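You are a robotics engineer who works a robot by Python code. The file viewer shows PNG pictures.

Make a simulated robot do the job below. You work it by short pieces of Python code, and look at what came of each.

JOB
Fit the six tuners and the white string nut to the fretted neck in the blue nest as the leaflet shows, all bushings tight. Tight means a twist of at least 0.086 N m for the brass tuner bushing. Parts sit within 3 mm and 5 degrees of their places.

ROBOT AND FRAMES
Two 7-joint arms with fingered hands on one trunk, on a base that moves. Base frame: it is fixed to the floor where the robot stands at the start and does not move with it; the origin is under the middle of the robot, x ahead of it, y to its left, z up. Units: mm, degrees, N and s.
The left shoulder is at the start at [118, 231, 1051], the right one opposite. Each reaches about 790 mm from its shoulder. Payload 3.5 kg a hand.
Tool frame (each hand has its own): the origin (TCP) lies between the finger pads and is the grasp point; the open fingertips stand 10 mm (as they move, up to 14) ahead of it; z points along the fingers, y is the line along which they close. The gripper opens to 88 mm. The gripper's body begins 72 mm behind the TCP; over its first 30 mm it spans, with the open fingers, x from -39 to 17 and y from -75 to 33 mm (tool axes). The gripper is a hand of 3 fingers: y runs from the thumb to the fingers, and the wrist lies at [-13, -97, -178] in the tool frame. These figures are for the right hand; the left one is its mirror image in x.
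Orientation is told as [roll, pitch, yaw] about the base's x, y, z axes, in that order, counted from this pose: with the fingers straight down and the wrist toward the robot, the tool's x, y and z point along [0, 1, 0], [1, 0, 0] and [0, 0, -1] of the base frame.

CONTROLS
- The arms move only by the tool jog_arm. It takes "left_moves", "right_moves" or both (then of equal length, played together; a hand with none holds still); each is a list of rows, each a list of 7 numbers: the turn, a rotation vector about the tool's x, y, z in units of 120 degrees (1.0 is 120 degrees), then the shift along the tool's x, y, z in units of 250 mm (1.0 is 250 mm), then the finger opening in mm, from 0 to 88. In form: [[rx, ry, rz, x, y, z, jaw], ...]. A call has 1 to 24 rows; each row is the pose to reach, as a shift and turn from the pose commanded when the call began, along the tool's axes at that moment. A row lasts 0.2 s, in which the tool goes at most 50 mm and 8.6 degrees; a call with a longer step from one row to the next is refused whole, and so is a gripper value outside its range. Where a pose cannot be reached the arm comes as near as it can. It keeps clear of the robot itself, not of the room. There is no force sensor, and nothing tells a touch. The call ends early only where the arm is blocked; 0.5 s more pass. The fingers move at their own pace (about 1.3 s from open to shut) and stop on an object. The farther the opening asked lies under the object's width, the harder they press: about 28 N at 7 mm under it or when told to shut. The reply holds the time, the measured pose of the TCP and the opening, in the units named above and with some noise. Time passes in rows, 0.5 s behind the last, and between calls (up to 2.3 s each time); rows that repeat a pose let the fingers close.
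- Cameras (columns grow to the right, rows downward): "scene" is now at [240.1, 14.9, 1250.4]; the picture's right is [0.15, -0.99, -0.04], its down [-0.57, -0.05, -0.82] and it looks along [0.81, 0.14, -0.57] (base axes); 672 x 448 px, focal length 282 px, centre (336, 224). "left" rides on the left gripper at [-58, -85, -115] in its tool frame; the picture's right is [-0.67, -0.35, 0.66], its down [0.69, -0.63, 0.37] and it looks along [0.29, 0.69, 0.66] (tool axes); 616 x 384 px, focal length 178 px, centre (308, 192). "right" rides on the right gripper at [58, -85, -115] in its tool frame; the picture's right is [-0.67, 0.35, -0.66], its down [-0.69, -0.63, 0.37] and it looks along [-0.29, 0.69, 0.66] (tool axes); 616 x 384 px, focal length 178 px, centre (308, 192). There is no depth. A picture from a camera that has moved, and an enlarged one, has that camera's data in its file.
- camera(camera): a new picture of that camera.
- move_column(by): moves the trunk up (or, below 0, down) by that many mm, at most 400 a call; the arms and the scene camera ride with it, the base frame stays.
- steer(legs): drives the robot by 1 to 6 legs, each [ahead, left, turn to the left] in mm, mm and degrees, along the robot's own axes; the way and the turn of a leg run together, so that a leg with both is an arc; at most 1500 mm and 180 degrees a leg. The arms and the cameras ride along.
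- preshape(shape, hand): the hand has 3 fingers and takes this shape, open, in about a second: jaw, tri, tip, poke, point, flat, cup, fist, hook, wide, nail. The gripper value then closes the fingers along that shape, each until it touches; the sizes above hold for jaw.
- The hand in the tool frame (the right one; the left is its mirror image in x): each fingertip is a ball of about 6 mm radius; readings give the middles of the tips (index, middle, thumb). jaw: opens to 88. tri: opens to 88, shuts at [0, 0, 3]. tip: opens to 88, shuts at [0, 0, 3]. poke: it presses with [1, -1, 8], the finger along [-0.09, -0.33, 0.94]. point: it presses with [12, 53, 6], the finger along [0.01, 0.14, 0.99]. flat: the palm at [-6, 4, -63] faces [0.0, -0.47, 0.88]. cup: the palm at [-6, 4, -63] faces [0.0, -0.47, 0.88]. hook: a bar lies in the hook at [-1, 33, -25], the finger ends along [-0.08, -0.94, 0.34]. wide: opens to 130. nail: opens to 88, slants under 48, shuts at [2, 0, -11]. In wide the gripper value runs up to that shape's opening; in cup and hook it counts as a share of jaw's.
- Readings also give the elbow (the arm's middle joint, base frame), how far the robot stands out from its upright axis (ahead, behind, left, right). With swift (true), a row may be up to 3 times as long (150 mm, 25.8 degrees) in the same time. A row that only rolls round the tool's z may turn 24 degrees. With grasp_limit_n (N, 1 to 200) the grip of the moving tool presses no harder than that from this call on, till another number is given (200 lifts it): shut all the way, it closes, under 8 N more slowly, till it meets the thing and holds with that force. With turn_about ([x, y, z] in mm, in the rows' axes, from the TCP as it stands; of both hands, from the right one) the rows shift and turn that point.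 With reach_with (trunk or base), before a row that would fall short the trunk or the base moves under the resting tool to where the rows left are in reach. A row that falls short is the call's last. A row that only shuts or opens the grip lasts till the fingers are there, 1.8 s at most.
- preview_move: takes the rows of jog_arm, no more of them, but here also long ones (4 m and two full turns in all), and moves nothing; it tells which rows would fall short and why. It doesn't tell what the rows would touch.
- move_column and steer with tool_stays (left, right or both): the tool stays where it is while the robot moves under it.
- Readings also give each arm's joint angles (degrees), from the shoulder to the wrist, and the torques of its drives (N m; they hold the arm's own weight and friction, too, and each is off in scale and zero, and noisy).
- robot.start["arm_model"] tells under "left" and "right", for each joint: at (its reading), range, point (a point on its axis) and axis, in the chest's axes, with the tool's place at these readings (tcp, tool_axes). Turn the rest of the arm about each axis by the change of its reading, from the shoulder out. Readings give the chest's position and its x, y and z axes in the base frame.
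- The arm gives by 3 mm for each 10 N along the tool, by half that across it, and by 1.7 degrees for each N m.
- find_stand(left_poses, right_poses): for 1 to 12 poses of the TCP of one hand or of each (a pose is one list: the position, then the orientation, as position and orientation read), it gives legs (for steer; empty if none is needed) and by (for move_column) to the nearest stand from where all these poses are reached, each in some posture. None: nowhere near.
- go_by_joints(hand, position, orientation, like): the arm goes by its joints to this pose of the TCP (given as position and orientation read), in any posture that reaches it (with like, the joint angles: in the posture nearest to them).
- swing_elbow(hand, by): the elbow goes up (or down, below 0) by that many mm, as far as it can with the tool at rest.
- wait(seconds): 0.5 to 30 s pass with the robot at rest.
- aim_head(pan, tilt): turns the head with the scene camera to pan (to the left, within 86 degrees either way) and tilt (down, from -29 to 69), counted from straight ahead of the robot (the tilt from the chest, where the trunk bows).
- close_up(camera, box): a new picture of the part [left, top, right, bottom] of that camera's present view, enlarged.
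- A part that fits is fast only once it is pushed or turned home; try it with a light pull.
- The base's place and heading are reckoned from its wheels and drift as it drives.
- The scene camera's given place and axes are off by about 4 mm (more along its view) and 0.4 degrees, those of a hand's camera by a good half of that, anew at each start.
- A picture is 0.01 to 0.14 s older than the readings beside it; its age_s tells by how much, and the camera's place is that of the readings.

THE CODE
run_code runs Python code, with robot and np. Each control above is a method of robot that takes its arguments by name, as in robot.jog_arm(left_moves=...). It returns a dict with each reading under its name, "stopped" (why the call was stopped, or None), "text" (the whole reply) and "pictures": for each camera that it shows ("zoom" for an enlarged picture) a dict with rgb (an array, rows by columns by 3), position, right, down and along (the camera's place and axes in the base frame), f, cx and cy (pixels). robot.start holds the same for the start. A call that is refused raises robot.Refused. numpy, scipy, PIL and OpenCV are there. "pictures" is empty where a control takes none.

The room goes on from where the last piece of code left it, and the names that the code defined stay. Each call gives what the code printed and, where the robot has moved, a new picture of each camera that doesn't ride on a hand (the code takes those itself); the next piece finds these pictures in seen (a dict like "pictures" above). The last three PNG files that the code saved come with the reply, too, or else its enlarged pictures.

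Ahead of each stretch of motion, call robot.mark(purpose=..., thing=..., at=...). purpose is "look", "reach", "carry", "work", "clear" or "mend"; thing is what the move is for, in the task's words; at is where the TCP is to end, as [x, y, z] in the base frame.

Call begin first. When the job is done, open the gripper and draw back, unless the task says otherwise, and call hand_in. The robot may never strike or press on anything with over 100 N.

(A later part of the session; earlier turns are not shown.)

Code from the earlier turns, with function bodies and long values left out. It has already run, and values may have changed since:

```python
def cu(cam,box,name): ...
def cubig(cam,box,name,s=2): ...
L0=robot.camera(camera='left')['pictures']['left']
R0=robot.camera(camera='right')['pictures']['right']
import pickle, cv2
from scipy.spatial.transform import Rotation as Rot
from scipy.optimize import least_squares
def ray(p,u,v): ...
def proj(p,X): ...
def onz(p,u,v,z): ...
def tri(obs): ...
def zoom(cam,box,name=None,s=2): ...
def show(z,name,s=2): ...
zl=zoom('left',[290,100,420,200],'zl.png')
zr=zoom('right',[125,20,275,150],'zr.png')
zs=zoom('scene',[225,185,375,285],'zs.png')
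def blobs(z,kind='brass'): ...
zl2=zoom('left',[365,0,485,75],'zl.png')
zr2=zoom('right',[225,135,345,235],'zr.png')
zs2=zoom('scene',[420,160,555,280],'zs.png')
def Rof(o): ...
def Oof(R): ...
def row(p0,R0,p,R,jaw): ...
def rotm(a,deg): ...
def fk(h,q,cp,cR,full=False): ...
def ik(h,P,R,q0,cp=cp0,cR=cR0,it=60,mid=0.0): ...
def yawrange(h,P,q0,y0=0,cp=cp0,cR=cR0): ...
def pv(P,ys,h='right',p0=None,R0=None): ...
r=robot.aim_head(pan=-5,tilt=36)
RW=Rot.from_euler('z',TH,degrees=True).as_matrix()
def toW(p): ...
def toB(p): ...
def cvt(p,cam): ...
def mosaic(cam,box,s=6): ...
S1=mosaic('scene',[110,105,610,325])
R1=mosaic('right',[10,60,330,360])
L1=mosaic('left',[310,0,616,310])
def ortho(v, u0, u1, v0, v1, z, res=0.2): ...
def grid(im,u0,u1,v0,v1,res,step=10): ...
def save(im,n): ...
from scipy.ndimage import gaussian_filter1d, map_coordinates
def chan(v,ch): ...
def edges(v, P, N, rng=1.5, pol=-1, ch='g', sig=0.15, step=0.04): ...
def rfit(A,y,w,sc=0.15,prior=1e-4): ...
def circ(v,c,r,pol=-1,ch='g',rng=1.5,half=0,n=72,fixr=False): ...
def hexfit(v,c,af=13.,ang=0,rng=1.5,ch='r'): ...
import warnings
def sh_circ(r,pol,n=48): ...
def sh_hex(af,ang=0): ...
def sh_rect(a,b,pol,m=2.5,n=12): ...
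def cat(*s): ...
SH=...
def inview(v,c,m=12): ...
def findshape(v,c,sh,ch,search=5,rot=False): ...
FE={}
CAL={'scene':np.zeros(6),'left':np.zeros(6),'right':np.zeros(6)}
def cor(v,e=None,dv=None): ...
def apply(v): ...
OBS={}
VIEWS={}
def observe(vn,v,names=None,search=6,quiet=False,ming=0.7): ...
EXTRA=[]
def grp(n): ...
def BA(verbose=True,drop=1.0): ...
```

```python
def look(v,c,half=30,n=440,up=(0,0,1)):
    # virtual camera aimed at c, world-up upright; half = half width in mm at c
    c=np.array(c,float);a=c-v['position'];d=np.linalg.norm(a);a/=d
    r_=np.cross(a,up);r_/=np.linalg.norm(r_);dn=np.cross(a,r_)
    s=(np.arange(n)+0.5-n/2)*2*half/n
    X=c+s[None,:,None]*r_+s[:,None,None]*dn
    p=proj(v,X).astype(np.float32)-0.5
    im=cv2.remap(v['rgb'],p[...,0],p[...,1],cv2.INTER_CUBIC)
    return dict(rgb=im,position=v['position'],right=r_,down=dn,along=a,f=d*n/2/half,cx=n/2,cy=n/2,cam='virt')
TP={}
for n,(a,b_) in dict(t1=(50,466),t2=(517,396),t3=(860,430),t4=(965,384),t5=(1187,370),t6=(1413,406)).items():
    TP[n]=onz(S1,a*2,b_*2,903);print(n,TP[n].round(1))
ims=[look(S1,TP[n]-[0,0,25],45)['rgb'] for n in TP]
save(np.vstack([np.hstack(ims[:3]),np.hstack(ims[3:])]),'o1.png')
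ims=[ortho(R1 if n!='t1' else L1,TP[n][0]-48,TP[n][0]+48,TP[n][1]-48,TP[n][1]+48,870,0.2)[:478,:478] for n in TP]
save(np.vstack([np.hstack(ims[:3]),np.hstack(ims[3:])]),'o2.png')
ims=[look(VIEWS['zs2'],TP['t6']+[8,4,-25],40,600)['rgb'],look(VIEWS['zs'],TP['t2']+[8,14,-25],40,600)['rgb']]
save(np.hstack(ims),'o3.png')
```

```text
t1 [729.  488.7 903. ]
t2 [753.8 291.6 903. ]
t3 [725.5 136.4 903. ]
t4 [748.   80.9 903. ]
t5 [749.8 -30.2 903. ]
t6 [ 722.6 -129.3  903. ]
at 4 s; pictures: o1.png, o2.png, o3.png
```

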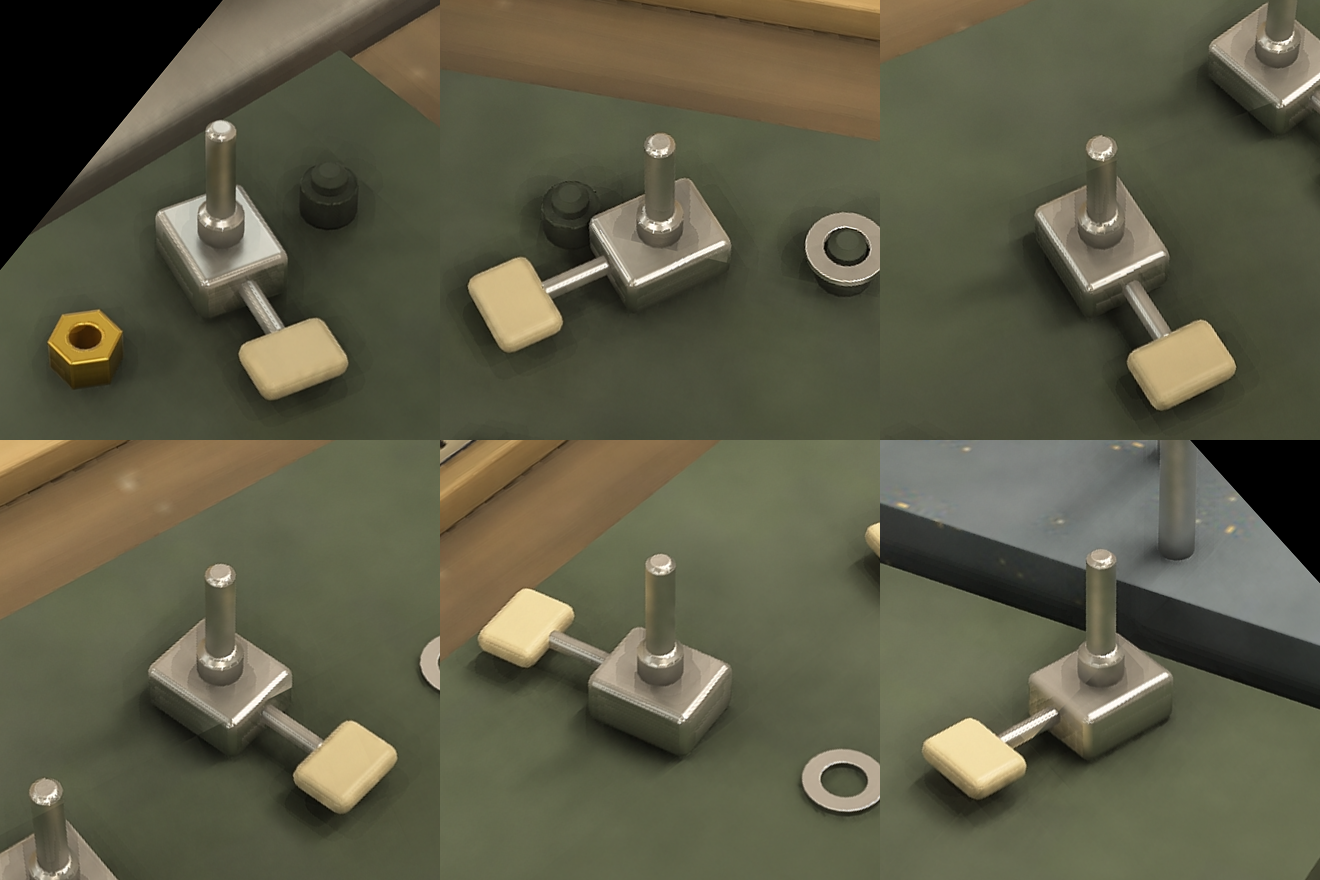

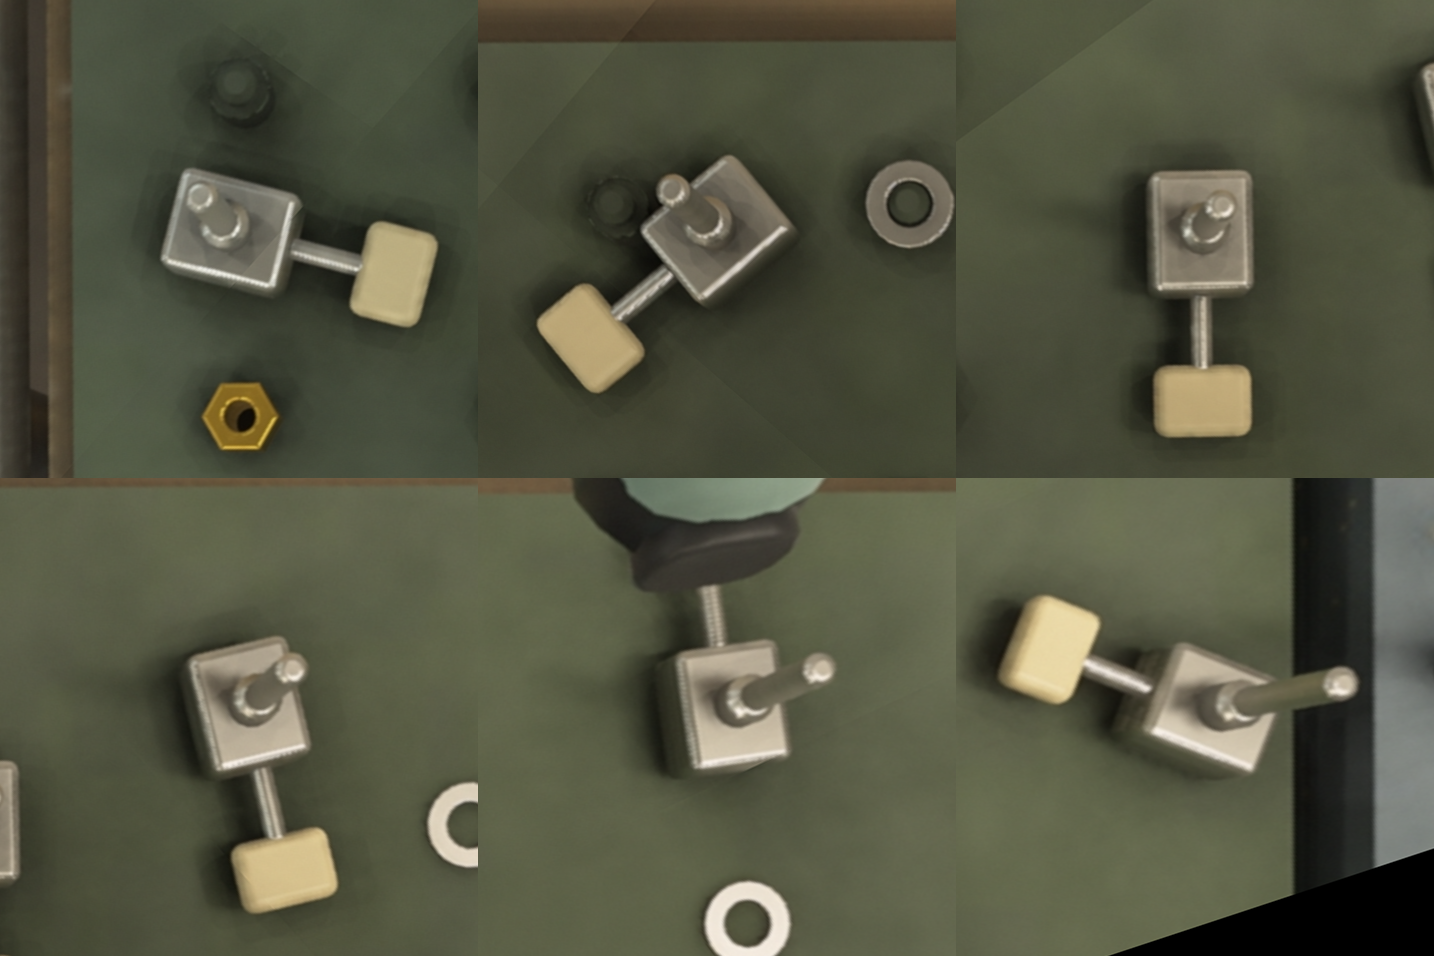

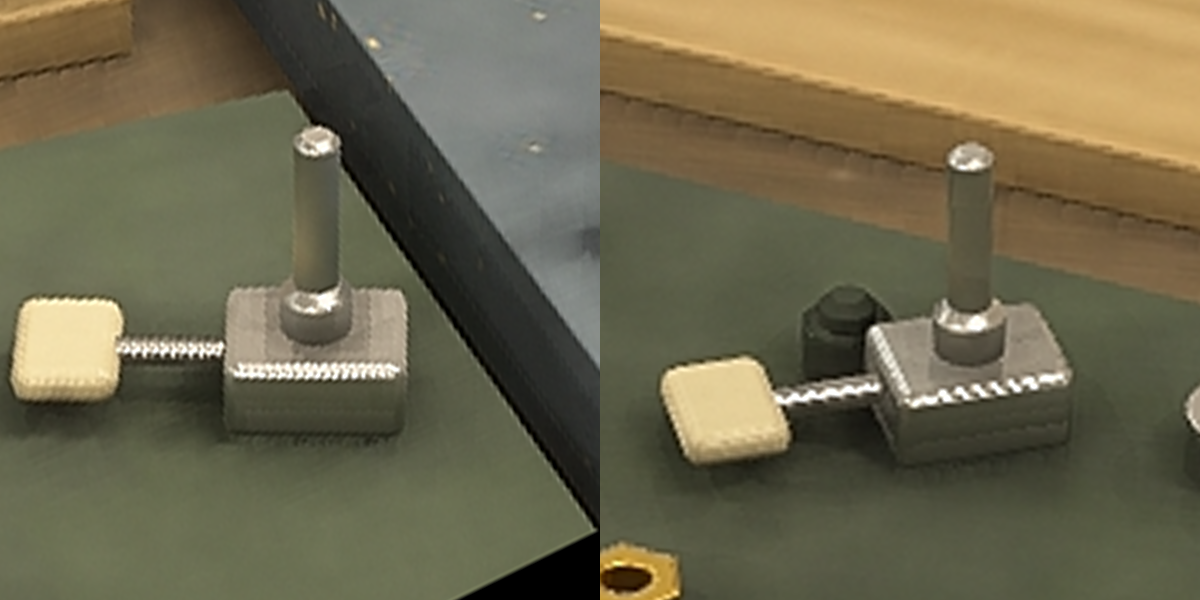

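```python
import itertools
_sph=np.array([[np.cos(e)*np.cos(a),np.cos(e)*np.sin(a),np.sin(e)] for e in np.linspace(0,np.pi/2,5) for a in np.linspace(0,np.pi/2,5)])
def rbox(c,sz,r):
    return np.concatenate([np.array(c)+np.array(s)*(np.array(sz)/2-r+_sph*r) for s in itertools.product((1,-1),repeat=3)])
_a=np.arange(40)*2*np.pi/40
def lathe(prof,c=(0,0,0)): return np.concatenate([np.c_[r*np.cos(_a),r*np.sin(_a),np.full(40,z)] for r,z in prof])+np.array(c)
TD=dict(L=24,W=20,H=12,r=1.5,pr=3.0,ph=43,bx=33.5,bz=7,bl=14,bw=19,bh=6,br=2.3,cr=4.7)
def tuner(d):
    return [rbox([0,0,d['H']/2],[d['L'],d['W'],d['H']],d['r']),
            lathe([(d['pr'],d['H']+6),(d['pr'],d['ph']-1.2),(d['pr']-1.2,d['ph'])]),
            rbox([d['bx'],0,d['bz']],[d['bl'],d['bw'],d['bh']],d['br']),
            lathe([(d['cr'],d['H']),(d['cr'],d['H']+4.5),(d['pr'],d['H']+6.2)]),
            lathe([(1.9,d['L']/2),(1.9,d['bx']-d['bl']/2)])[:,[2,1,0]]+[0,0,d['bz']]]
def poseR(p): return Rot.from_euler('xyz',p[3:6],degrees=True).as_matrix()
def silh(v,parts,pose,use=None,sp=0.8,occl=None):
    R=poseR(pose);mmpx=((pose[:3]-v['position'])@v['along'])/v['f']
    Ps=[proj(v,p@R.T+pose[:3]) for p in parts];Hs=[cv2.convexHull(P.astype(np.float32),returnPoints=False)[:,0] for P in Ps]
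    out=[];H_,W_=v['rgb'].shape[:2]
    for k,(P,h) in enumerate(zip(Ps,Hs)):
        if use is not None and k not in use: continue
        Q=P[h];E=np.roll(Q,-1,0)-Q;Ln=np.linalg.norm(E,axis=1);cs=np.r_[0,np.cumsum(Ln)];cen=Q.mean(0)
        for s in np.arange(0,cs[-1],sp/mmpx):
            i=np.searchsorted(cs,s,side='right')-1;t=(s-cs[i])/Ln[i];q=Q[i]+t*E[i];n=np.array([E[i,1],-E[i,0]])/Ln[i]
            if n@(q-cen)<0:n=-n
            if not(5<q[0]<W_-5 and 5<q[1]<H_-5):continue
            if any(cv2.pointPolygonTest(Ps[j][Hs[j]].astype(np.float32),(float(q[0]),float(q[1])),True)>-0.5/mmpx for j in range(len(parts)) if j!=k):continue
            if occl is not None and occl[int(q[1]),int(q[0])]:continue
            out.append((k,h[i],h[(i+1)%len(h)],t,q[0],q[1],n[0],n[1]))
    return np.array(out),mmpx
def edges2d(v,Q,N,rng,mmpx,sig=0.12):
    step=0.04;s=np.arange(-rng-0.4,rng+0.4,step)
    p=Q[:,None,:]+(s/mmpx)[None,:,None]*N[:,None,:]-0.5
    T=np.c_[-N[:,1],N[:,0]][:,None,:]*0.25/mmpx
    g2=0
    for c in range(3):
        I=sum(map_coordinates(v['rgb'][...,c],[(p+k*T)[...,1],(p+k*T)[...,0]],order=1,mode='nearest',output=np.float32) for k in (-1,0,1))/3
        g2=g2+(gaussian_filter1d(I,max(sig,0.6*mmpx)/step,axis=1,order=1,mode='nearest')/step)**2
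    g=np.sqrt(g2/3);gs=g*np.exp(-0.5*(s/rng)**2*1.5);gs[:,np.abs(s)>rng]=0
    k=gs.argmax(1);off=np.zeros(len(k));w=off.copy()
    for i in range(len(k)):
        j=k[i]
        while j<len(s)-2 and g[i,j+1]>g[i,j]:j+=1
        while j>1 and g[i,j-1]>g[i,j]:j-=1
        w[i]=g[i,j];off[i]=s[j]
    return off,w
def fitsil(items,model,dims,free=(0,1,5),fd=(),use=None,rngs=(2,1.2,0.7,0.5),prior=None):
    # items: list of (pose, [views])
    poses=[np.array(p,float) for p,_ in items];dims=dict(dims);free=list(free)
    for rg in rngs:
        parts=model(dims);ms=[]
        for i,(_,vs) in enumerate(items):
            for v in vs:
                S,mm=silh(v,parts,poses[i],use,occl=v.get('occl'))
                if len(S)<5:continue
                o,w=edges2d(v,S[:,4:6],S[:,6:8],rg,mm)
                ms.append((i,v,S,S[:,4:6]+S[:,6:8]*(o/mm)[:,None],mm,np.clip(w/50,0,1)))
        def res(x):
            d=dict(dims);d.update(zip(fd,x[len(free)*len(poses):]));pa=model(d) if fd else parts
            allv=np.concatenate(pa);st_=np.cumsum([0]+[len(p) for p in pa]);out=[]
            for i,v,S,M,mm,w in ms:
                p=poses[i].copy();p[free]=x[i*len(free):(i+1)*len(free)]
                k=st_[S[:,0].astype(int)];X=allv[k+S[:,1].astype(int)]*(1-S[:,3:4])+allv[k+S[:,2].astype(int)]*S[:,3:4]
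                e=((proj(v,X@poseR(p).T+p[:3])-M)*S[:,6:8]).sum(1)*mm;sc=max(0.1,rg/4)
                out.append(w*np.sign(e)*sc*np.sqrt(np.log1p((e/sc)**2)))
            out.append(0.02*(x-x0))
            if prior is not None: out.append(prior(x))
            return np.concatenate(out)
        x0=np.r_[np.concatenate([p[free] for p in poses]),[dims[k] for k in fd]]
        s=least_squares(res,x0,max_nfev=15);x=s.x
        for i,p in enumerate(poses):p[free]=x[i*len(free):(i+1)*len(free)]
        dims.update(zip(fd,x[len(free)*len(poses):]))
    return poses,dims,round(float(np.sqrt((s.fun**2).mean())),3)
def overlay(v,parts,pose,c=None,half=40,n=440,im=None):
    lv=look(v,pose[:3]+[0,0,15] if c is None else c,half,n);im=lv['rgb'].copy()
    for p in parts:
        h=cv2.convexHull((proj(lv,p@poseR(pose).T+pose[:3])-0.5).astype(np.float32))
        cv2.polylines(im,[(h*16).astype(np.int32)],True,(255,0,0),1,cv2.LINE_AA,4)
    return im
ZM=859.1
TU={n:np.array([*TP[n][:2],ZM,0,0,a]) for n,a in zip(TP,(-104,129,181,194,5,64))}
tv={'t1':[S1,L1],'t2':[S1,L1,R1],'t3':[S1,R1],'t4':[S1,R1],'t5':[S1,R1],'t6':[S1,R1]}
ps,_,e=fitsil([(TU[n],tv[n]) for n in TU],tuner,TD,use=(0,1,2),rngs=(3,2,1.5))
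ps,TD,e=fitsil([(p,tv[n]) for p,n in zip(ps,TU)],tuner,TD,use=(0,1,2),fd=('L','W','H','pr','ph','bx','bz','bl','bw','bh','br','r'),rngs=(2,1.2,0.7,0.5))
print({k:round(x,2) for k,x in TD.items()},e)
for p,n in zip(ps,list(TU)): TU[n]=p;print(n,p.round(2))
ims=[overlay(S1,tuner(TD),TU[n]) for n in TU];save(np.vstack([np.hstack(ims[:3]),np.hstack(ims[3:])]),'o1.png')
```

```text
{'L': 24.54, 'W': 20.47, 'H': 12.21, 'r': 2.23, 'pr': 3.06, 'ph': 42.7, 'bx': 33.61, 'bz': 7.63, 'bl': 14.45, 'bw': 19.53, 'bh': 5.59, 'br': 2.79, 'cr': 4.7} 0.07
t1 [ 731.13  490.78  859.1     0.      0.   -104.45]
t2 [756.03 292.08 859.1    0.     0.   129.45]
t3 [727.21 135.14 859.1    0.     0.   180.77]
t4 [750.71  78.87 859.1    0.     0.   193.3 ]
t5 [752.29 -33.19 859.1    0.     0.     8.08]
t6 [ 724.35 -133.06  859.1     0.      0.     68.05]
at 4 s; pictures: o1.png
```

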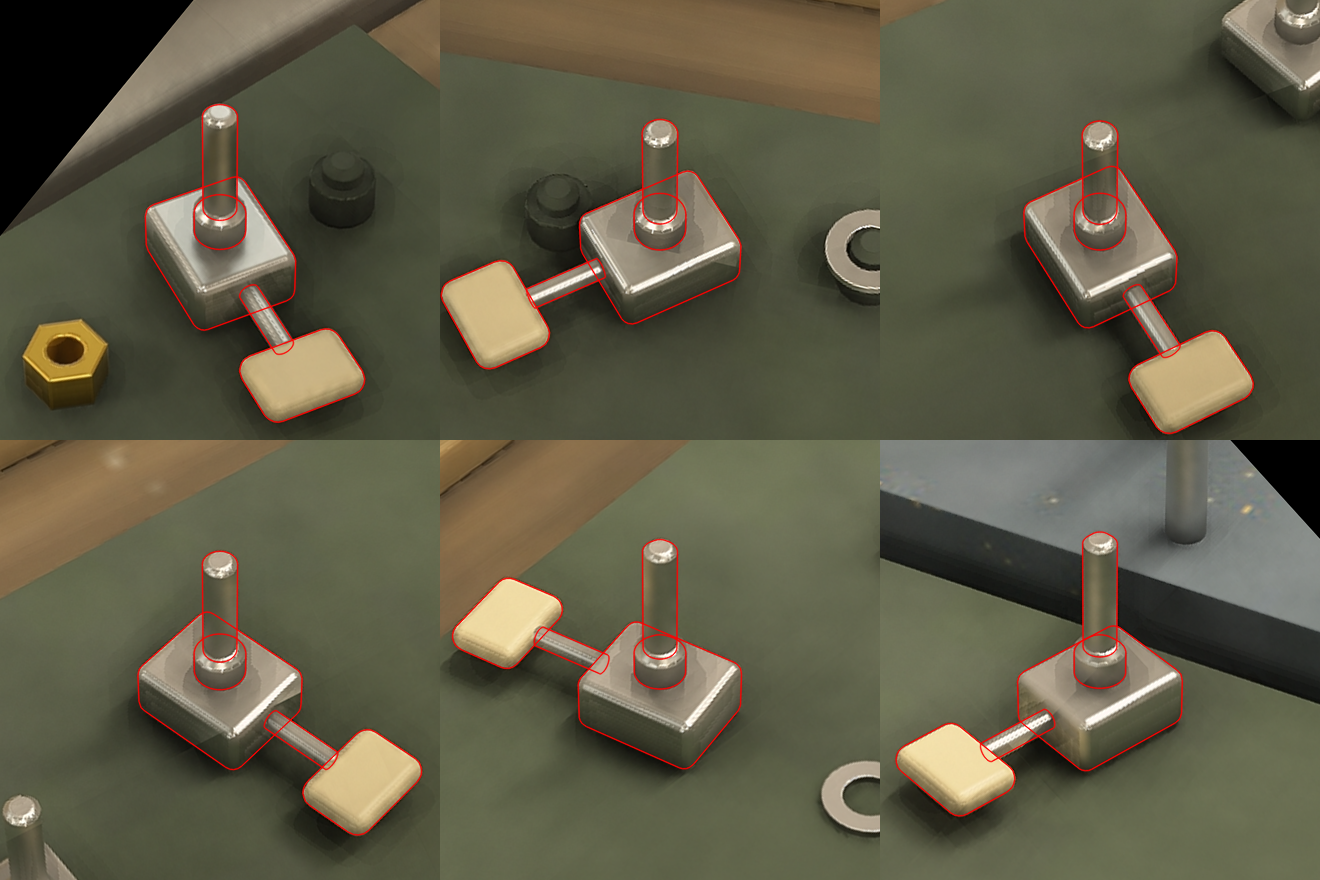

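```python
def RofW(yaw,roll=0,pitch=0): return Rof([roll,pitch,yaw])
def meas(r,h): return toW(r[h+'_position']),RW.T@Rof(r[h+'_orientation'])
LAST=r; CMD={h:meas(r,h) for h in ('left','right')}; JAW={'left':88,'right':88}
def yawof(R): return float(np.degrees(np.arctan2(R[1,1],R[0,1])))
def curve(h,wps,blend=25):
    # wps: list of (pos, R or yaw or None, jaw or None) -> dense samples
    p0,R0=CMD[h];P=[np.array(p0)];Q=[np.zeros(3)];J=[JAW[h]];y0=yawof(R0)
    for p,R,j in wps:
        P.append(np.array(p,float) if p is not None else P[-1]);J.append(J[-1] if j is None else j)
        if R is None:Q.append(Q[-1])
        else:
            if np.isscalar(R):R=RofW(R)
            q=Rot.from_matrix(R@R0.T).as_rotvec(degrees=True);n=np.linalg.norm(q)
            if n>1e-6:
                alt=q*(n-360)/n
                if np.linalg.norm(alt-Q[-1])<np.linalg.norm(q-Q[-1]):q=alt
            Q.append(q)
    K=np.c_[P,Q,J];out=[K[0]]
    for i in range(1,len(K)-1):
        a,b,c=K[i-1:i+2];la=np.linalg.norm(b[:3]-a[:3]);lb=np.linalg.norm(c[:3]-b[:3])
        bl=blend[i-1] if hasattr(blend,'__len__') else blend
        s=b+(a-b)*min(0.5,bl/max(la,1e-6));e=b+(c-b)*min(0.5,bl/max(lb,1e-6))
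        out+=list(np.linspace(out[-1],s,30)[1:])+[(1-t)**2*s+2*t*(1-t)*b+t*t*e for t in np.linspace(0,1,20)[1:]]
    out+=list(np.linspace(out[-1],K[-1],30)[1:])
    return np.array(out)
def timing(C,v,w,n=None,ramp=2.0):
    d=np.diff(C,axis=0);c=np.sqrt((np.linalg.norm(d[:,:3],axis=1)/v)**4+(np.linalg.norm(d[:,3:6],axis=1)/w)**4)**0.5+1e-7*(1+np.abs(d[:,6]))
    s=np.r_[0,np.cumsum(c)];T=s[-1]
    if n is None:
        n=max(1,int(np.ceil(T)))
        while n>1 and np.minimum(1,np.minimum(np.arange(1,n+1),np.arange(n,0,-1))/(ramp+0.5)).sum()<T: n+=1
    sp=np.minimum(1,np.minimum(np.arange(1,n+1),np.arange(n,0,-1))/(ramp+0.5));t=np.cumsum(sp)/sp.sum()*T
    return np.c_[[np.interp(t,s,C[:,k]) for k in range(7)]].T
def torows(h,K):
    p0,R0=CMD[h]
    return [row(p0,R0,k[:3],Rot.from_rotvec(k[3:6],degrees=True).as_matrix()@R0,np.clip(k[6],0,88)) for k in K]
def status(r,hs=('right',)):
    for h in hs:
        p,R=meas(r,h);e=Rot.from_matrix(R@CMD[h][1].T).as_rotvec(degrees=True)
        print(h,'t',r['time'],'p',p.round(2),'yaw %.1f'%yawof(R),'err',(p-CMD[h][0]).round(2),e.round(2),'open',r[h+'_opening'],'STOP '+str(r['stopped']) if r['stopped'] else '')
def go(right=None,left=None,v=45,w=8.2,blend=25,ramp=2.0,hold=0,preview=False,quiet=False,**kw):
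    global LAST
    hs={h:x for h,x in (('right',right),('left',left)) if x};Cs={h:curve(h,x,blend) for h,x in hs.items()}
    n=max(len(timing(C,v,w,ramp=ramp)) for C in Cs.values())
    Ks={h:timing(C,v,w,n,ramp) for h,C in Cs.items()};Ks={h:np.r_[K,np.repeat(K[-1:],hold,0)] for h,K in Ks.items()}
    n+=hold
    if n>24 and not preview: raise Exception('too many rows %d'%n)
    args={h+'_moves':torows(h,K if n<=24 else K[np.linspace(0,n-1,24).round().astype(int)]) for h,K in Ks.items()}
    pvw=robot.preview_move(**args)['text']
    if preview: return n,pvw.split('\n')[0]
    if 'fall short' in pvw: raise Exception(pvw)
    r=robot.jog_arm(**args,**kw);LAST=r
    for h,K in Ks.items():
        CMD[h]=(K[-1,:3].copy(),Rot.from_rotvec(K[-1,3:6],degrees=True).as_matrix()@CMD[h][1]);JAW[h]=float(K[-1,6])
    if not quiet or r['stopped']: status(r,tuple(hs))
    if r['stopped']: print(r['text'])
    return r
def mark(purpose,thing,at): robot.mark(purpose=purpose,thing=thing,at=[round(float(x),1) for x in toB(at)])
print(CMD)
print(go(right=[([752,-33,1030],-20,40)],left=[([930,540,1040],0,88)],preview=True))
mark('reach','tuner',[752,-33,903])
r=robot.preshape(shape='tri',hand='right');print(r['right_fingertips'],r['right_opening'])
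r=go(right=[([752,-33,1030],-20,40)],left=[([930,540,1040],0,88)]);print(r['text'])
Rf=apply(cvt(robot.camera(camera='right')['pictures']['right'],'right'));show(Rf,'R.png')
Lf=apply(cvt(robot.camera(camera='left')['pictures']['left'],'left'));show(Lf,'L.png')
```

```text
{'left': (array([ 737.52124473,  481.6399626 , 1144.6       ]), array([[-0.00436331,  0.99998896, -0.00174531],
       [ 0.99999048,  0.0043633 , -0.00000762],
       [ 0.        , -0.00174533, -0.99999848]])), 'right': (array([ 747.88936444,  128.9873969 , 1176.4       ]), array([[-0.00261799,  0.99999505, -0.00174532],
       [ 0.99999657,  0.00261799, -0.00000457],
       [ 0.        , -0.00174533, -0.99999848]]))}
(7, 'every row is in reach')
[[6.8, 49.5, 2.0], [-7.0, 49.3, 3.5], [0.5, -49.9, 1.5]] 86.3
right t 7.6 p [ 752.35  -31.34 1032.4 ] yaw -20.1 err [0.35 1.66 2.4 ] [ 0.19 -0.07 -0.15] open 39.5 
left t 7.6 p [ 929.24  539.06 1042.9 ] yaw 0.2 err [-0.76 -0.94  2.9 ] [-0.    0.1   0.25] open 87.7 
time: 7.6
left_position: [1014.1, 354.5, 1042.9]
left_orientation: [0.0, 0.1, -10.6]
left_opening: 87.7
left_shape: jaw
left_fingertips: [[-4.5, 48.6, 1.5], [9.2, 49.9, 3.0], [0.6, -49.6, 1.3]]
left_joint angles: [95.6, 73.1, -44.9, 89.6, 107.5, -105.4, 70.2]
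left_joint torques: [11.92, 4.65, 4.98, -0.6, -0.12, 0.26, 0.04]
left_elbow: [738.9, 570.5, 1096.2]
right_position: [733.0, -172.4, 1032.4]
right_orientation: [0.2, 0.0, -31.0]
right_opening: 39.5
right_shape: tri
right_fingertips: [[6.8, 26.4, 4.0], [-7.5, 26.8, 2.7], [-0.1, -26.7, 1.6]]
right_joint angles: [125.8, 100.0, -77.5, 133.1, -129.0, 110.3, -135.6]
right_joint torques: [8.3, -0.97, 5.38, -3.05, -0.37, -0.28, 0.0]
right_elbow: [444.0, -336.2, 1163.6]
left joints allow a turn about the tool's z of: [90.0, -100.0]
right joints allow a turn about the tool's z of: [300.0, -30.0]
trunk travel left (down, up): [-125.0, 330.0]
robot x, y, heading: [338.6, 184.2, -10.9]
stands out: [698.0, 261.0, 522.0, 569.0]
chest position: [396.1, 177.5, 1039.2]
chest axes: [[0.9419, -0.1774, -0.2852], [0.1851, 0.9827, 0.0001], [0.2802, -0.0528, 0.9585]]
head pan, tilt: [-5.0, 35.9]
at 8 s; pictures: scene, R.png, L.png
```

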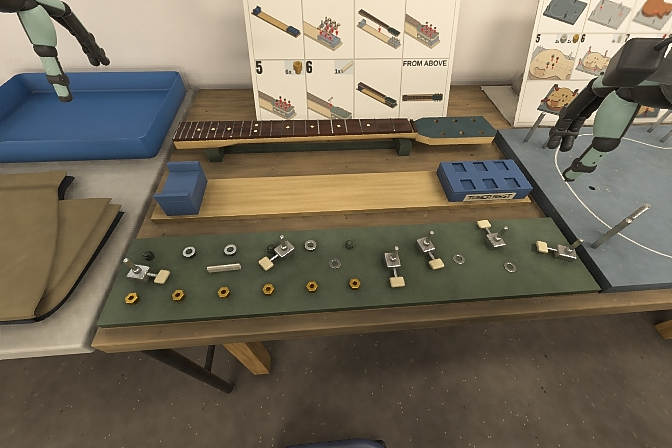

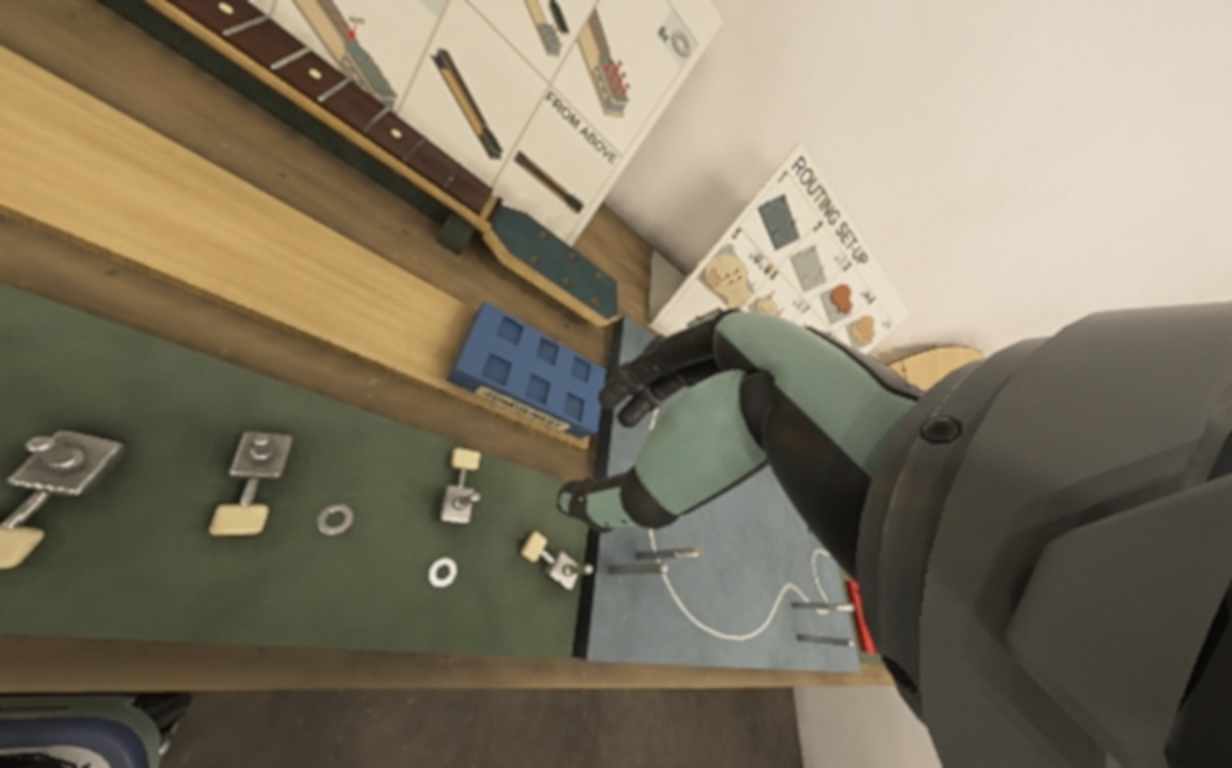

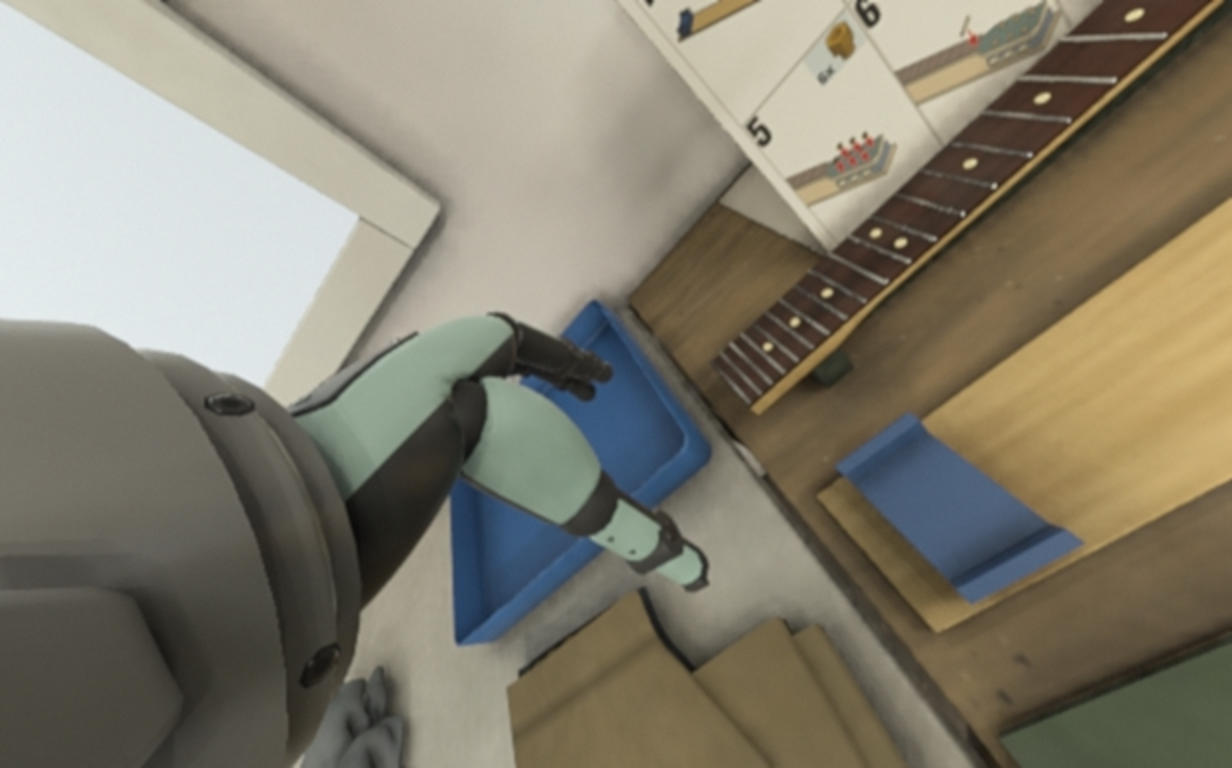

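```python
def camtool(v,p,R):
    raw=v.get('raw',v);A=np.c_[raw['right'],raw['down'],raw['along']];return R.T@(raw['position']-p),R.T@A
for h,v0,v1,vf in (('right',R0,R1,Rf),('left',L0,L1,Lf)):
    p,R=meas(robot.start,h);a=camtool(cvt(v0,h),p,R);print(a[0].round(2),a[1].T.round(4).ravel())
    p,R=meas(r,h);a=camtool(vf,p,R);print(a[0].round(2),a[1].T.round(4).ravel(),vf['age_s'])
R2=mosaic('right',[140,20,330,310]);L2=mosaic('left',[370,0,590,190])
print(R2['position'],Rf['raw']['position'],R2['along'],Rf['raw']['along'])
S2=mosaic('scene',[540,60,672,190])
observe('R2',R2,search=8);observe('L2',L2,search=8)
BA(False);BA()
show(S2,'S.png',1.3)
```

```text
[  58.75  -83.6  -113.56] [-0.6713  0.3477 -0.6545 -0.684  -0.6309  0.3663 -0.2856  0.6936  0.6613]
[  55.72  -85.39 -114.61] [-0.6703  0.3516 -0.6534 -0.6859 -0.6296  0.3649 -0.2831  0.6929  0.6631] 0.046
[ -57.59  -84.1  -112.15] [-0.6691 -0.3468  0.6573  0.6856 -0.6293  0.366   0.2867  0.6957  0.6588]
[ -56.83  -84.79 -113.95] [-0.6708 -0.3497  0.6541  0.6857 -0.6282  0.3675  0.2824  0.6951  0.6612] 0.044
[ 691.2428202    50.01253364 1147.2       ] [ 691.2428202    50.01253364 1147.2       ] [ 0.5537405  -0.50224317 -0.6641    ] [ 0.5537405  -0.50224317 -0.6641    ]
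R2 wf2 [-2.36  0.71] {'grow': -0.1, 'ang': 0.0, 'rms': 0.06, 'good': 1.0, 'w': 160.9} 
R2 wf3 [-2.58  0.05] {'grow': -0.14, 'ang': 0.0, 'rms': 0.06, 'good': 1.0, 'w': 226.4} 
R2 d7 [0.72 1.82] {'grow': -0.08, 'ang': 0.0, 'rms': 0.05, 'good': 1.0, 'w': 149.5} 
R2 d8 [0.53 1.28] {'grow': -0.06, 'ang': 0.0, 'rms': 0.06, 'good': 1.0, 'w': 140.6} 
R2 hB1 [0.12 0.08] {'grow': 0.07, 'ang': 0.0, 'rms': 0.03, 'good': 1.0, 'w': 24.4} 
R2 hB2 [ 0.06 -0.13] {'grow': 0.07, 'ang': 0.0, 'rms': 0.03, 'good': 1.0, 'w': 22.7} 
R2 hB3 [-0.01 -0.4 ] {'grow': 0.02, 'ang': 0.0, 'rms': 0.04, 'good': 1.0, 'w': 19.1} 
R2 hF1 [-0.12  0.07] {'grow': 0.15, 'ang': 0.0, 'rms': 0.03, 'good': 1.0, 'w': 32.3} 
R2 hF2 [-0.18 -0.23] {'grow': 0.12, 'ang': 0.0, 'rms': 0.03, 'good': 1.0, 'w': 30.5} 
R2 hF3 [-0.27 -0.51] {'grow': 0.06, 'ang': 0.0, 'rms': 0.03, 'good': 1.0, 'w': 27.3} 
R2 kB1 [-0.79  0.16] {'grow': -0.33, 'ang': 0.0, 'rms': 0.04, 'good': 1.0, 'w': 61.3} 
R2 kB2 [-1.   -0.12] {'grow': -0.29, 'ang': 0.0, 'rms': 0.04, 'good': 1.0, 'w': 62.2} 
R2 kB3 [-1.05 -0.41] {'grow': -0.26, 'ang': 0.0, 'rms': 0.04, 'good': 0.98, 'w': 59.6} 
R2 kF1 [-1.1   0.08] {'grow': -0.34, 'ang': 0.0, 'rms': 0.04, 'good': 0.9, 'w': 78.0} 
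R2 kF2 [-1.24 -0.2 ] {'grow': -0.33, 'ang': 0.0, 'rms': 0.04, 'good': 0.9, 'w': 75.2} 
R2 kF3 [-1.3  -0.49] {'grow': -0.31, 'ang': 0.0, 'rms': 0.04, 'good': 0.96, 'w': 73.4} 
L2 d0 [-4.28 -0.37] {'grow': -0.09, 'ang': 0.0, 'rms': 0.03, 'good': 1.0, 'w': 182.2} 
L2 d1 [-4.28 -0.39] {'grow': -0.09, 'ang': 0.0, 'rms': 0.04, 'good': 1.0, 'w': 189.1} 
L2 d2 [-4.25 -0.4 ] {'grow': -0.1, 'ang': 0.0, 'rms': 0.04, 'good': 1.0, 'w': 199.0} 
L2 d3 [-4.27 -0.59] {'grow': -0.11, 'ang': 0.0, 'rms': 0.04, 'good': 1.0, 'w': 172.0} 
L2 d4 [-4.24 -0.55] {'grow': -0.11, 'ang': 0.0, 'rms': 0.04, 'good': 1.0, 'w': 195.8} 
L2 d5 [-4.21 -0.77] {'grow': -0.13, 'ang': 0.0, 'rms': 0.04, 'good': 1.0, 'w': 193.0} 
L2 d6 [-4.21 -0.95] {'grow': -0.13, 'ang': 0.0, 'rms': 0.05, 'good': 1.0, 'w': 222.3} 
L2 d7 [-4.18 -1.16] {'grow': -0.13, 'ang': 0.0, 'rms': 0.05, 'good': 1.0, 'w': 233.6} 
scene [-2.4   2.05 -0.19  0.15 -0.14 -0.15] [0.79 0.82 0.8  0.04 0.06 0.06]
left [ 2.57  4.09 -2.43  0.02 -0.02 -0.09] [0.76 0.93 0.92 0.06 0.04 0.06]
right [-3.41  4.45 -4.01  0.41  0.13  0.02] [0.9  0.74 0.8  0.06 0.04 0.06]
odo [2.75 0.98 0.06] {'dot': 901.43, 'hex': 872.44, 'hole': 892.06, 'pock': 887.42, 'wash': 874.53, 'wf': 866.27} [1.08 1.1  1.1  1.09 1.1  1.1 ] xy sd [0.8  0.95]
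S1 33 rms 0.039 max 0.13 [-0.11  0.07  0.04 -0.02 -0.01  0.01]
R1 24 rms 0.043 max 0.15 [-0.46 -0.38 -0.46 -0.03  0.11 -0.02]
L1 18 rms 0.049 max 0.13 [ 0.16  0.26  0.04 -0.04  0.1   0.11]
zl 14 rms 0.085 max 0.20 [-0.34 -0.   -0.13  0.03 -0.02 -0.08]
zl2 10 rms 0.054 max 0.11 [-0.1  -0.11 -0.1   0.02  0.02 -0.02]
zr 18 rms 0.119 max 0.39 [0.39 0.04 0.42 0.06 0.01 0.  ]
zr2 8 rms 0.135 max 0.36 [-0.08  0.08  0.12  0.02 -0.06 -0.01]
zs 8 rms 0.038 max 0.07 [-0.02  0.07 -0.04  0.01  0.   -0.01]
zs2 15 rms 0.044 max 0.11 [ 0.15 -0.08  0.03  0.01  0.01  0.01]
R2 16 rms 0.036 max 0.08 [ 0.17  0.27 -0.1  -0.05 -0.05  0.04]
L2 8 rms 0.029 max 0.05 [ 0.24 -0.22  0.16 -0.01 -0.1  -0.01]
at 8 s; pictures: S.png
```

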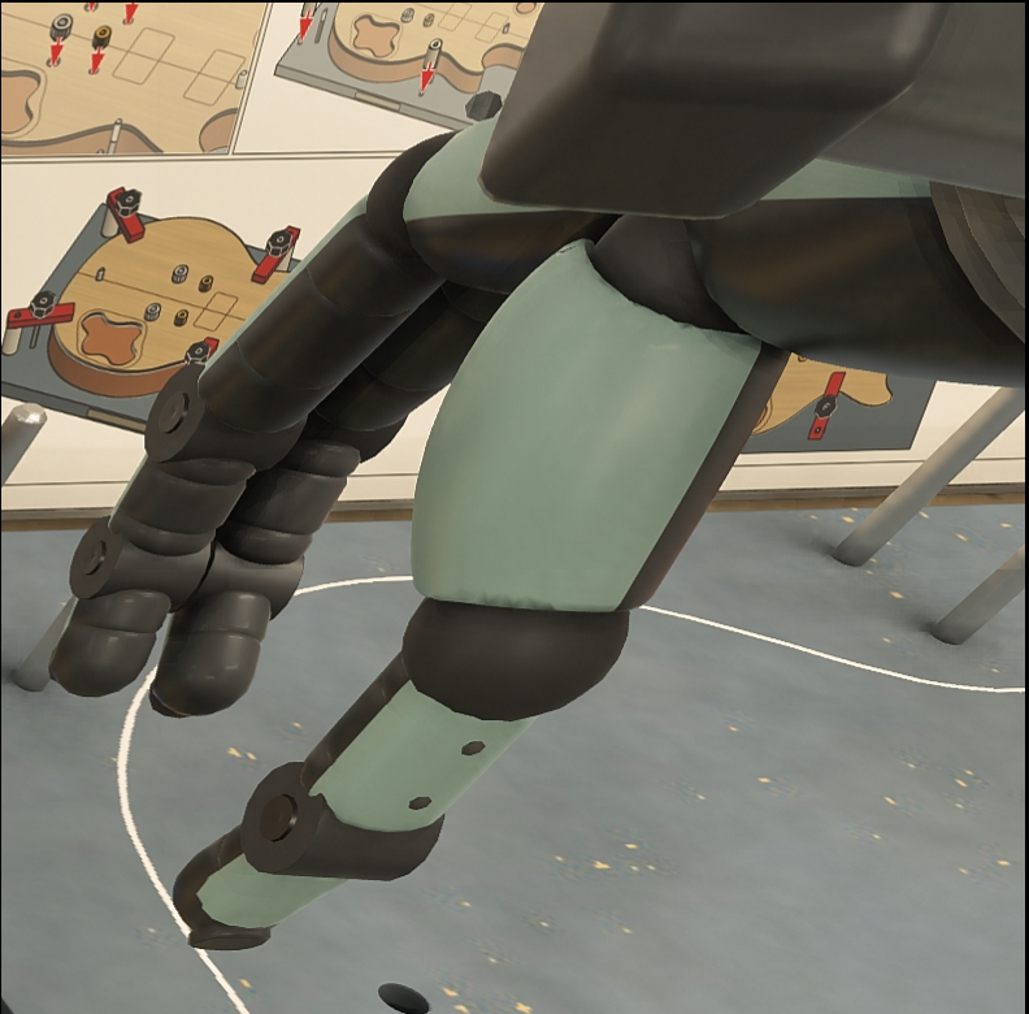

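```python
for h,v1,p,o in (('right',R1,[758.8,-14.1,1176.4],[0,0.1,-10.7]),('left',L1,[815.0,334.2,1144.6],[0,0.1,-10.6])):
    a=camtool(v1,toW(p),RW.T@Rof(o));print(h,a[0].round(2),a[1].T.round(4).ravel())
for rr in (robot.start,LAST):
    for h in ('right','left'):
        P,R=fk(h,rr[h+'_joint angles'],np.array(rr['chest position']),np.array(rr['chest axes']).T)
        print(h,(P-rr[h+'_position']).round(2),Oof(R).round(2),rr[h+'_orientation'])
print(S1['raw'],S2['position'],S2['along'],seen['scene']['position'],seen['scene']['age_s'])
```

```text
right [  59.35  -85.2  -116.05] [-0.6693  0.3494 -0.6556 -0.6863 -0.6288  0.3656 -0.2846  0.6947  0.6606]
left [ -59.    -84.99 -113.75] [-0.6692 -0.3492  0.6559  0.6869 -0.6272  0.3668  0.2834  0.6961  0.6597]
right [-2.79 -0.39  3.23] [ 0.04 -0.19  0.06] [-0.1, 0.1, 0.1]
left [-3.45 -1.09  2.87] [-0.06 -0.23  0.  ] [-0.2, 0.1, 0.0]
right [-4.57 -1.16  2.77] [  0.34  -0.21 -30.92] [0.2, 0.0, -31.0]
left [-3.27  0.47  5.04] [ -0.07  -0.18 -10.55] [0.0, 0.1, -10.6]
{'position': array([ 523.21992982,  242.42383349, 1225.2       ]), 'right': array([-0.08015288, -0.99650196,  0.0252    ]), 'down': array([-0.79090848,  0.04818194, -0.6101    ]), 'along': array([ 0.60670145, -0.06882583, -0.792     ])} [ 523.52929756  241.87220716 1225.1       ] [ 0.60644856 -0.06856884 -0.7922    ] [ 559.7  139.  1225.1] 0.042
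at 8 s; pictures: none, as the robot has not moved
```

```python
def orth(A): uu,_,vt=np.linalg.svd(A);return uu@vt
MOUNT={'right':(np.array([58,-85,-115.]),orth(np.array([[-0.6703,0.3496,-0.6545],[-0.6854,-0.6298,0.3656],[-0.2844,0.6937,0.6617]]).T)),
       'left':(np.array([-58,-85,-115.]),orth(np.array([[-0.6697,-0.3486,0.6558],[0.6861,-0.6282,0.3668],[0.2842,0.6956,0.6599]]).T))}
def tie(v,p,R):
    t,A=MOUNT[v['cam']];A=R@A
    v.setdefault('given',v.get('raw') or {k:np.array(v[k]) for k in ('position','right','down','along')})
    v['raw']=dict(position=p+R@t,right=A[:,0],down=A[:,1],along=A[:,2]);v['tcp']=(p,R);v.pop('dv',None);return apply(v)
for n,h in (('zl','left'),('zl2','left'),('zr','right'),('zr2','right')): tie(VIEWS[n],*meas(robot.start,h))
tie(R1,toW([758.7,-14.05,1176.5]),RW.T@Rof([0,0.1,-10.7]));tie(L1,toW([814.95,334.2,1144.7]),RW.T@Rof([0,0.1,-10.6]))
tie(R2,*meas(LAST,'right'));tie(L2,*meas(LAST,'left'))
import inspect
CAL={'scene':np.zeros(6),'left':np.zeros(6),'right':np.zeros(6)}
BA(False);BA()
print(FE['kB1'][1]-FE['kB3'][1],FE['kB1'][1]-FE['kF1'][1])
```

```text
scene [-0.31 -4.85 -0.56 -0.02 -0.04 -0.09] [0.79 0.83 0.79 0.04 0.06 0.06]
left [ 1.03 -1.86 -1.45 -0.04  0.05 -0.  ] [0.75 0.94 0.91 0.06 0.04 0.06]
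right [ 2.38  0.8  -3.09  0.2   0.09  0.03] [0.9  0.74 0.8  0.06 0.04 0.06]
odo [1.48 0.57 0.07] {'dot': 905.14, 'hex': 877.12, 'hole': 895.92, 'pock': 891.68, 'wash': 879.02, 'wf': 870.93} [1.08 1.11 1.1  1.1  1.1  1.1 ] xy sd [0.8  0.95]
S1 33 rms 0.039 max 0.13 [ 0.13  0.32 -0.01 -0.01 -0.03  0.04]
R1 24 rms 0.046 max 0.17 [-0.43  0.17  0.02 -0.05  0.01  0.06]
L1 18 rms 0.061 max 0.16 [ 0.49 -0.43  0.03 -0.11  0.08  0.  ]
zl 14 rms 0.090 max 0.24 [-0.43  0.14 -0.26  0.1  -0.   -0.02]
zl2 10 rms 0.048 max 0.10 [-0.1   0.06 -0.19  0.11  0.04  0.04]
zr 18 rms 0.104 max 0.25 [ 0.53 -0.    0.24  0.08 -0.01 -0.07]
zr2 8 rms 0.147 max 0.38 [-0.02  0.14  0.09  0.06 -0.04 -0.09]
zs 8 rms 0.041 max 0.13 [-0.09 -0.08 -0.01  0.    0.01 -0.04]
zs2 15 rms 0.051 max 0.12 [ 0.11 -0.26 -0.02  0.01  0.02  0.01]
R2 16 rms 0.039 max 0.12 [-0.18 -0.16 -0.32 -0.06  0.08  0.1 ]
L2 8 rms 0.021 max 0.05 [-0.01  0.11  0.42 -0.1  -0.08 -0.02]
[-0.46820919 79.98844698  0.        ] [43.81981178  0.16057393  0.        ]
at 8 s; pictures: none, as the robot has not moved
```

```python
LENS={c:np.zeros(2) for c in CAL}
def proj(p,X):
    d=np.asarray(X,float)-p['position'];z=d@p['along'];x=(d@p['right'])/z;y=(d@p['down'])/z
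    k=p.get('lens')
    if k is not None:
        s=1+k[0]+k[1]*np.minimum(x*x+y*y,5);x=x*s;y=y*s
    return np.stack([p['cx']+p['f']*x,p['cy']+p['f']*y],-1)
def ray(p,u,v):
    x=(u-p['cx'])/p['f'];y=(v-p['cy'])/p['f'];k=p.get('lens')
    if k is not None:
        x0,y0=x,y
        for i in range(20):
            s=1+k[0]+k[1]*(x*x+y*y);x=x0/s;y=y0/s
    d=np.array(p['along'])+np.array(p['right'])*x+np.array(p['down'])*y
    return np.array(p['position'],float),d/np.linalg.norm(d)
def apply(v): v.update(cor(v,None,v.get('dv')));v['lens']=LENS[v['cam']]; return v
LSIG=[0.02,0.02]
def BA(verbose=True,drop=1.0,skip=()):
    vns=[vn for vn in VIEWS if any(a==vn for a,b in OBS) and vn not in skip];names=[n for n in FE if any(b==n and a in vns for a,b in OBS)];cams=['scene','left','right']
    gs=sorted({grp(n) for n in names})
    x0=np.r_[np.concatenate([CAL[c] for c in cams]),np.zeros(3),np.concatenate([LENS[c] for c in cams]),[np.mean([FE[n][1][2] for n in names if grp(n)==g]) for g in gs],np.concatenate([FE[n][1][:2] for n in names]),np.concatenate([VIEWS[vn].get('dv',np.zeros(6)) for vn in vns])]
    i1=27;i2=i1+len(gs);i3=i2+2*len(names)
    ob={vn:([names.index(b) for (a,b) in OBS if a==vn],np.array([p for (a,b),p in OBS.items() if a==vn])) for vn in vns}
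    gi=[gs.index(grp(n)) for n in names]
    def unpack(x): return np.c_[x[i2:i3].reshape(-1,2),x[i1:i2][gi]]
    X0=unpack(x0);wt={vn:(((X0[ob[vn][0]]-VIEWS[vn]['position'])@VIEWS[vn]['along'])/VIEWS[vn]['f'])[:,None] for vn in vns}
    def res(x,det=False):
        X=unpack(x);out=[];D={}
        for j,vn in enumerate(vns):
            v=VIEWS[vn];ci=cams.index(v['cam']);dv=x[i3+6*j:i3+6*j+6]
            w=dict(f=v['f'],cx=v['cx'],cy=v['cy'],lens=x[21+2*ci:23+2*ci],**cor(v,x[6*ci:6*ci+6],dv))
            idx,p=ob[vn];Y=X[idx]
            if v.get('odo'): Y=(Y-[800,200,0])@rotm([0,0,1],x[20]).T+[800+x[18],200+x[19],0]
            e=(proj(w,Y)-p)*wt[vn];sg=(0.5,0.08) if ci==0 else (0.25,0.06)
            D[vn]=e;e=e.ravel()/0.06;out+=[np.sign(e)*np.sqrt(4*np.log1p(e*e/4)),dv[:3]/sg[0],dv[3:]/sg[1]]
        for ci,(a,b) in enumerate(((3.5,0.35),(2.5,0.25),(2.5,0.25))): out+=[x[6*ci:6*ci+3]/a,x[6*ci+3:6*ci+6]/b,x[21+2*ci:23+2*ci]/LSIG]
        out.append(x[18:21]/[10,10,1])
        return D if det else np.concatenate(out)
    s=least_squares(res,x0,x_scale='jac',max_nfev=30);x=s.x
    sd=np.sqrt(np.diag(np.linalg.pinv(s.jac.T@s.jac)))
    for i,c in enumerate(cams): CAL[c]=x[6*i:6*i+6].copy();LENS[c]=x[21+2*i:23+2*i].copy()
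    X=unpack(x)
    for n,p in zip(names,X): FE[n]=(FE[n][0],p)
    for j,vn in enumerate(vns): VIEWS[vn]['dv']=x[i3+6*j:i3+6*j+6];apply(VIEWS[vn])
    D=res(x,True)
    for vn,e in D.items():
        for i,ee in zip(ob[vn][0],e):
            if np.abs(ee).max()>drop: print('drop',vn,names[i],ee.round(2));OBS.pop((vn,names[i]))
    if verbose:
        print('cost',round(s.cost,1))
        for i,c in enumerate(cams): print(c,CAL[c].round(2),sd[6*i:6*i+6].round(2),LENS[c].round(5),sd[21+2*i:23+2*i].round(5))
        print('odo',x[18:21].round(2),dict(zip(gs,x[i1:i2].round(2))),sd[i1:i2].round(2),'xy sd',sd[i2:i2+2].round(2))
        for vn,e in D.items(): print(vn,len(e),'rms %.3f max %.2f'%(np.sqrt((e**2).mean()),np.abs(e).max()),VIEWS[vn]['dv'].round(2))
BA()
print(FE['kB1'][1]-FE['kB3'][1],FE['kB1'][1]-FE['kF1'][1])
```

```text
cost 143.5
scene [ 0.41 -4.52 -0.78  0.03 -0.04 -0.09] [0.99 1.14 1.17 0.06 0.08 0.07] [ 0.0015  -0.00008] [0.00101 0.00073]
left [ 1.52 -2.14 -1.3  -0.01  0.05 -0.02] [1.1  1.12 1.21 0.07 0.05 0.07] [0.00102 0.00019] [0.00113 0.00038]
right [ 2.5   0.81 -1.89  0.2   0.12  0.01] [1.17 0.96 1.12 0.07 0.05 0.07] [-0.00072 -0.00056] [0.00085 0.00032]
odo [1.7  0.53 0.06] {'dot': 904.89, 'hex': 876.69, 'hole': 895.6, 'pock': 891.31, 'wash': 878.64, 'wf': 870.52} [1.43 1.45 1.44 1.44 1.45 1.45] xy sd [0.99 1.13]
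S1 33 rms 0.039 max 0.20 [ 0.59  0.63  0.03 -0.02 -0.02  0.04]
R1 24 rms 0.037 max 0.13 [-0.58  0.2  -0.02 -0.05  0.    0.06]
L1 18 rms 0.056 max 0.19 [ 0.66 -0.37  0.1  -0.11  0.1  -0.  ]
zl 14 rms 0.085 max 0.26 [-0.58  0.15 -0.27  0.09 -0.01 -0.03]
zl2 10 rms 0.049 max 0.10 [-0.12 -0.05 -0.28  0.11  0.03  0.03]
zr 18 rms 0.094 max 0.29 [ 0.69  0.    0.26  0.07  0.01 -0.09]
zr2 8 rms 0.148 max 0.38 [ 0.05  0.09  0.14  0.04 -0.03 -0.09]
zs 8 rms 0.033 max 0.09 [-0.46 -0.19 -0.01 -0.01  0.   -0.04]
zs2 15 rms 0.040 max 0.10 [ 0.25 -0.6  -0.14  0.03  0.02  0.01]
R2 16 rms 0.023 max 0.06 [-0.22 -0.1  -0.36 -0.05  0.05  0.12]
L2 8 rms 0.013 max 0.03 [-0.    0.11  0.46 -0.1  -0.08 -0.01]
[-0.48334419 79.99535382  0.        ] [43.84449855  0.17181289  0.        ]
at 8 s; pictures: none, as the robot has not moved
```

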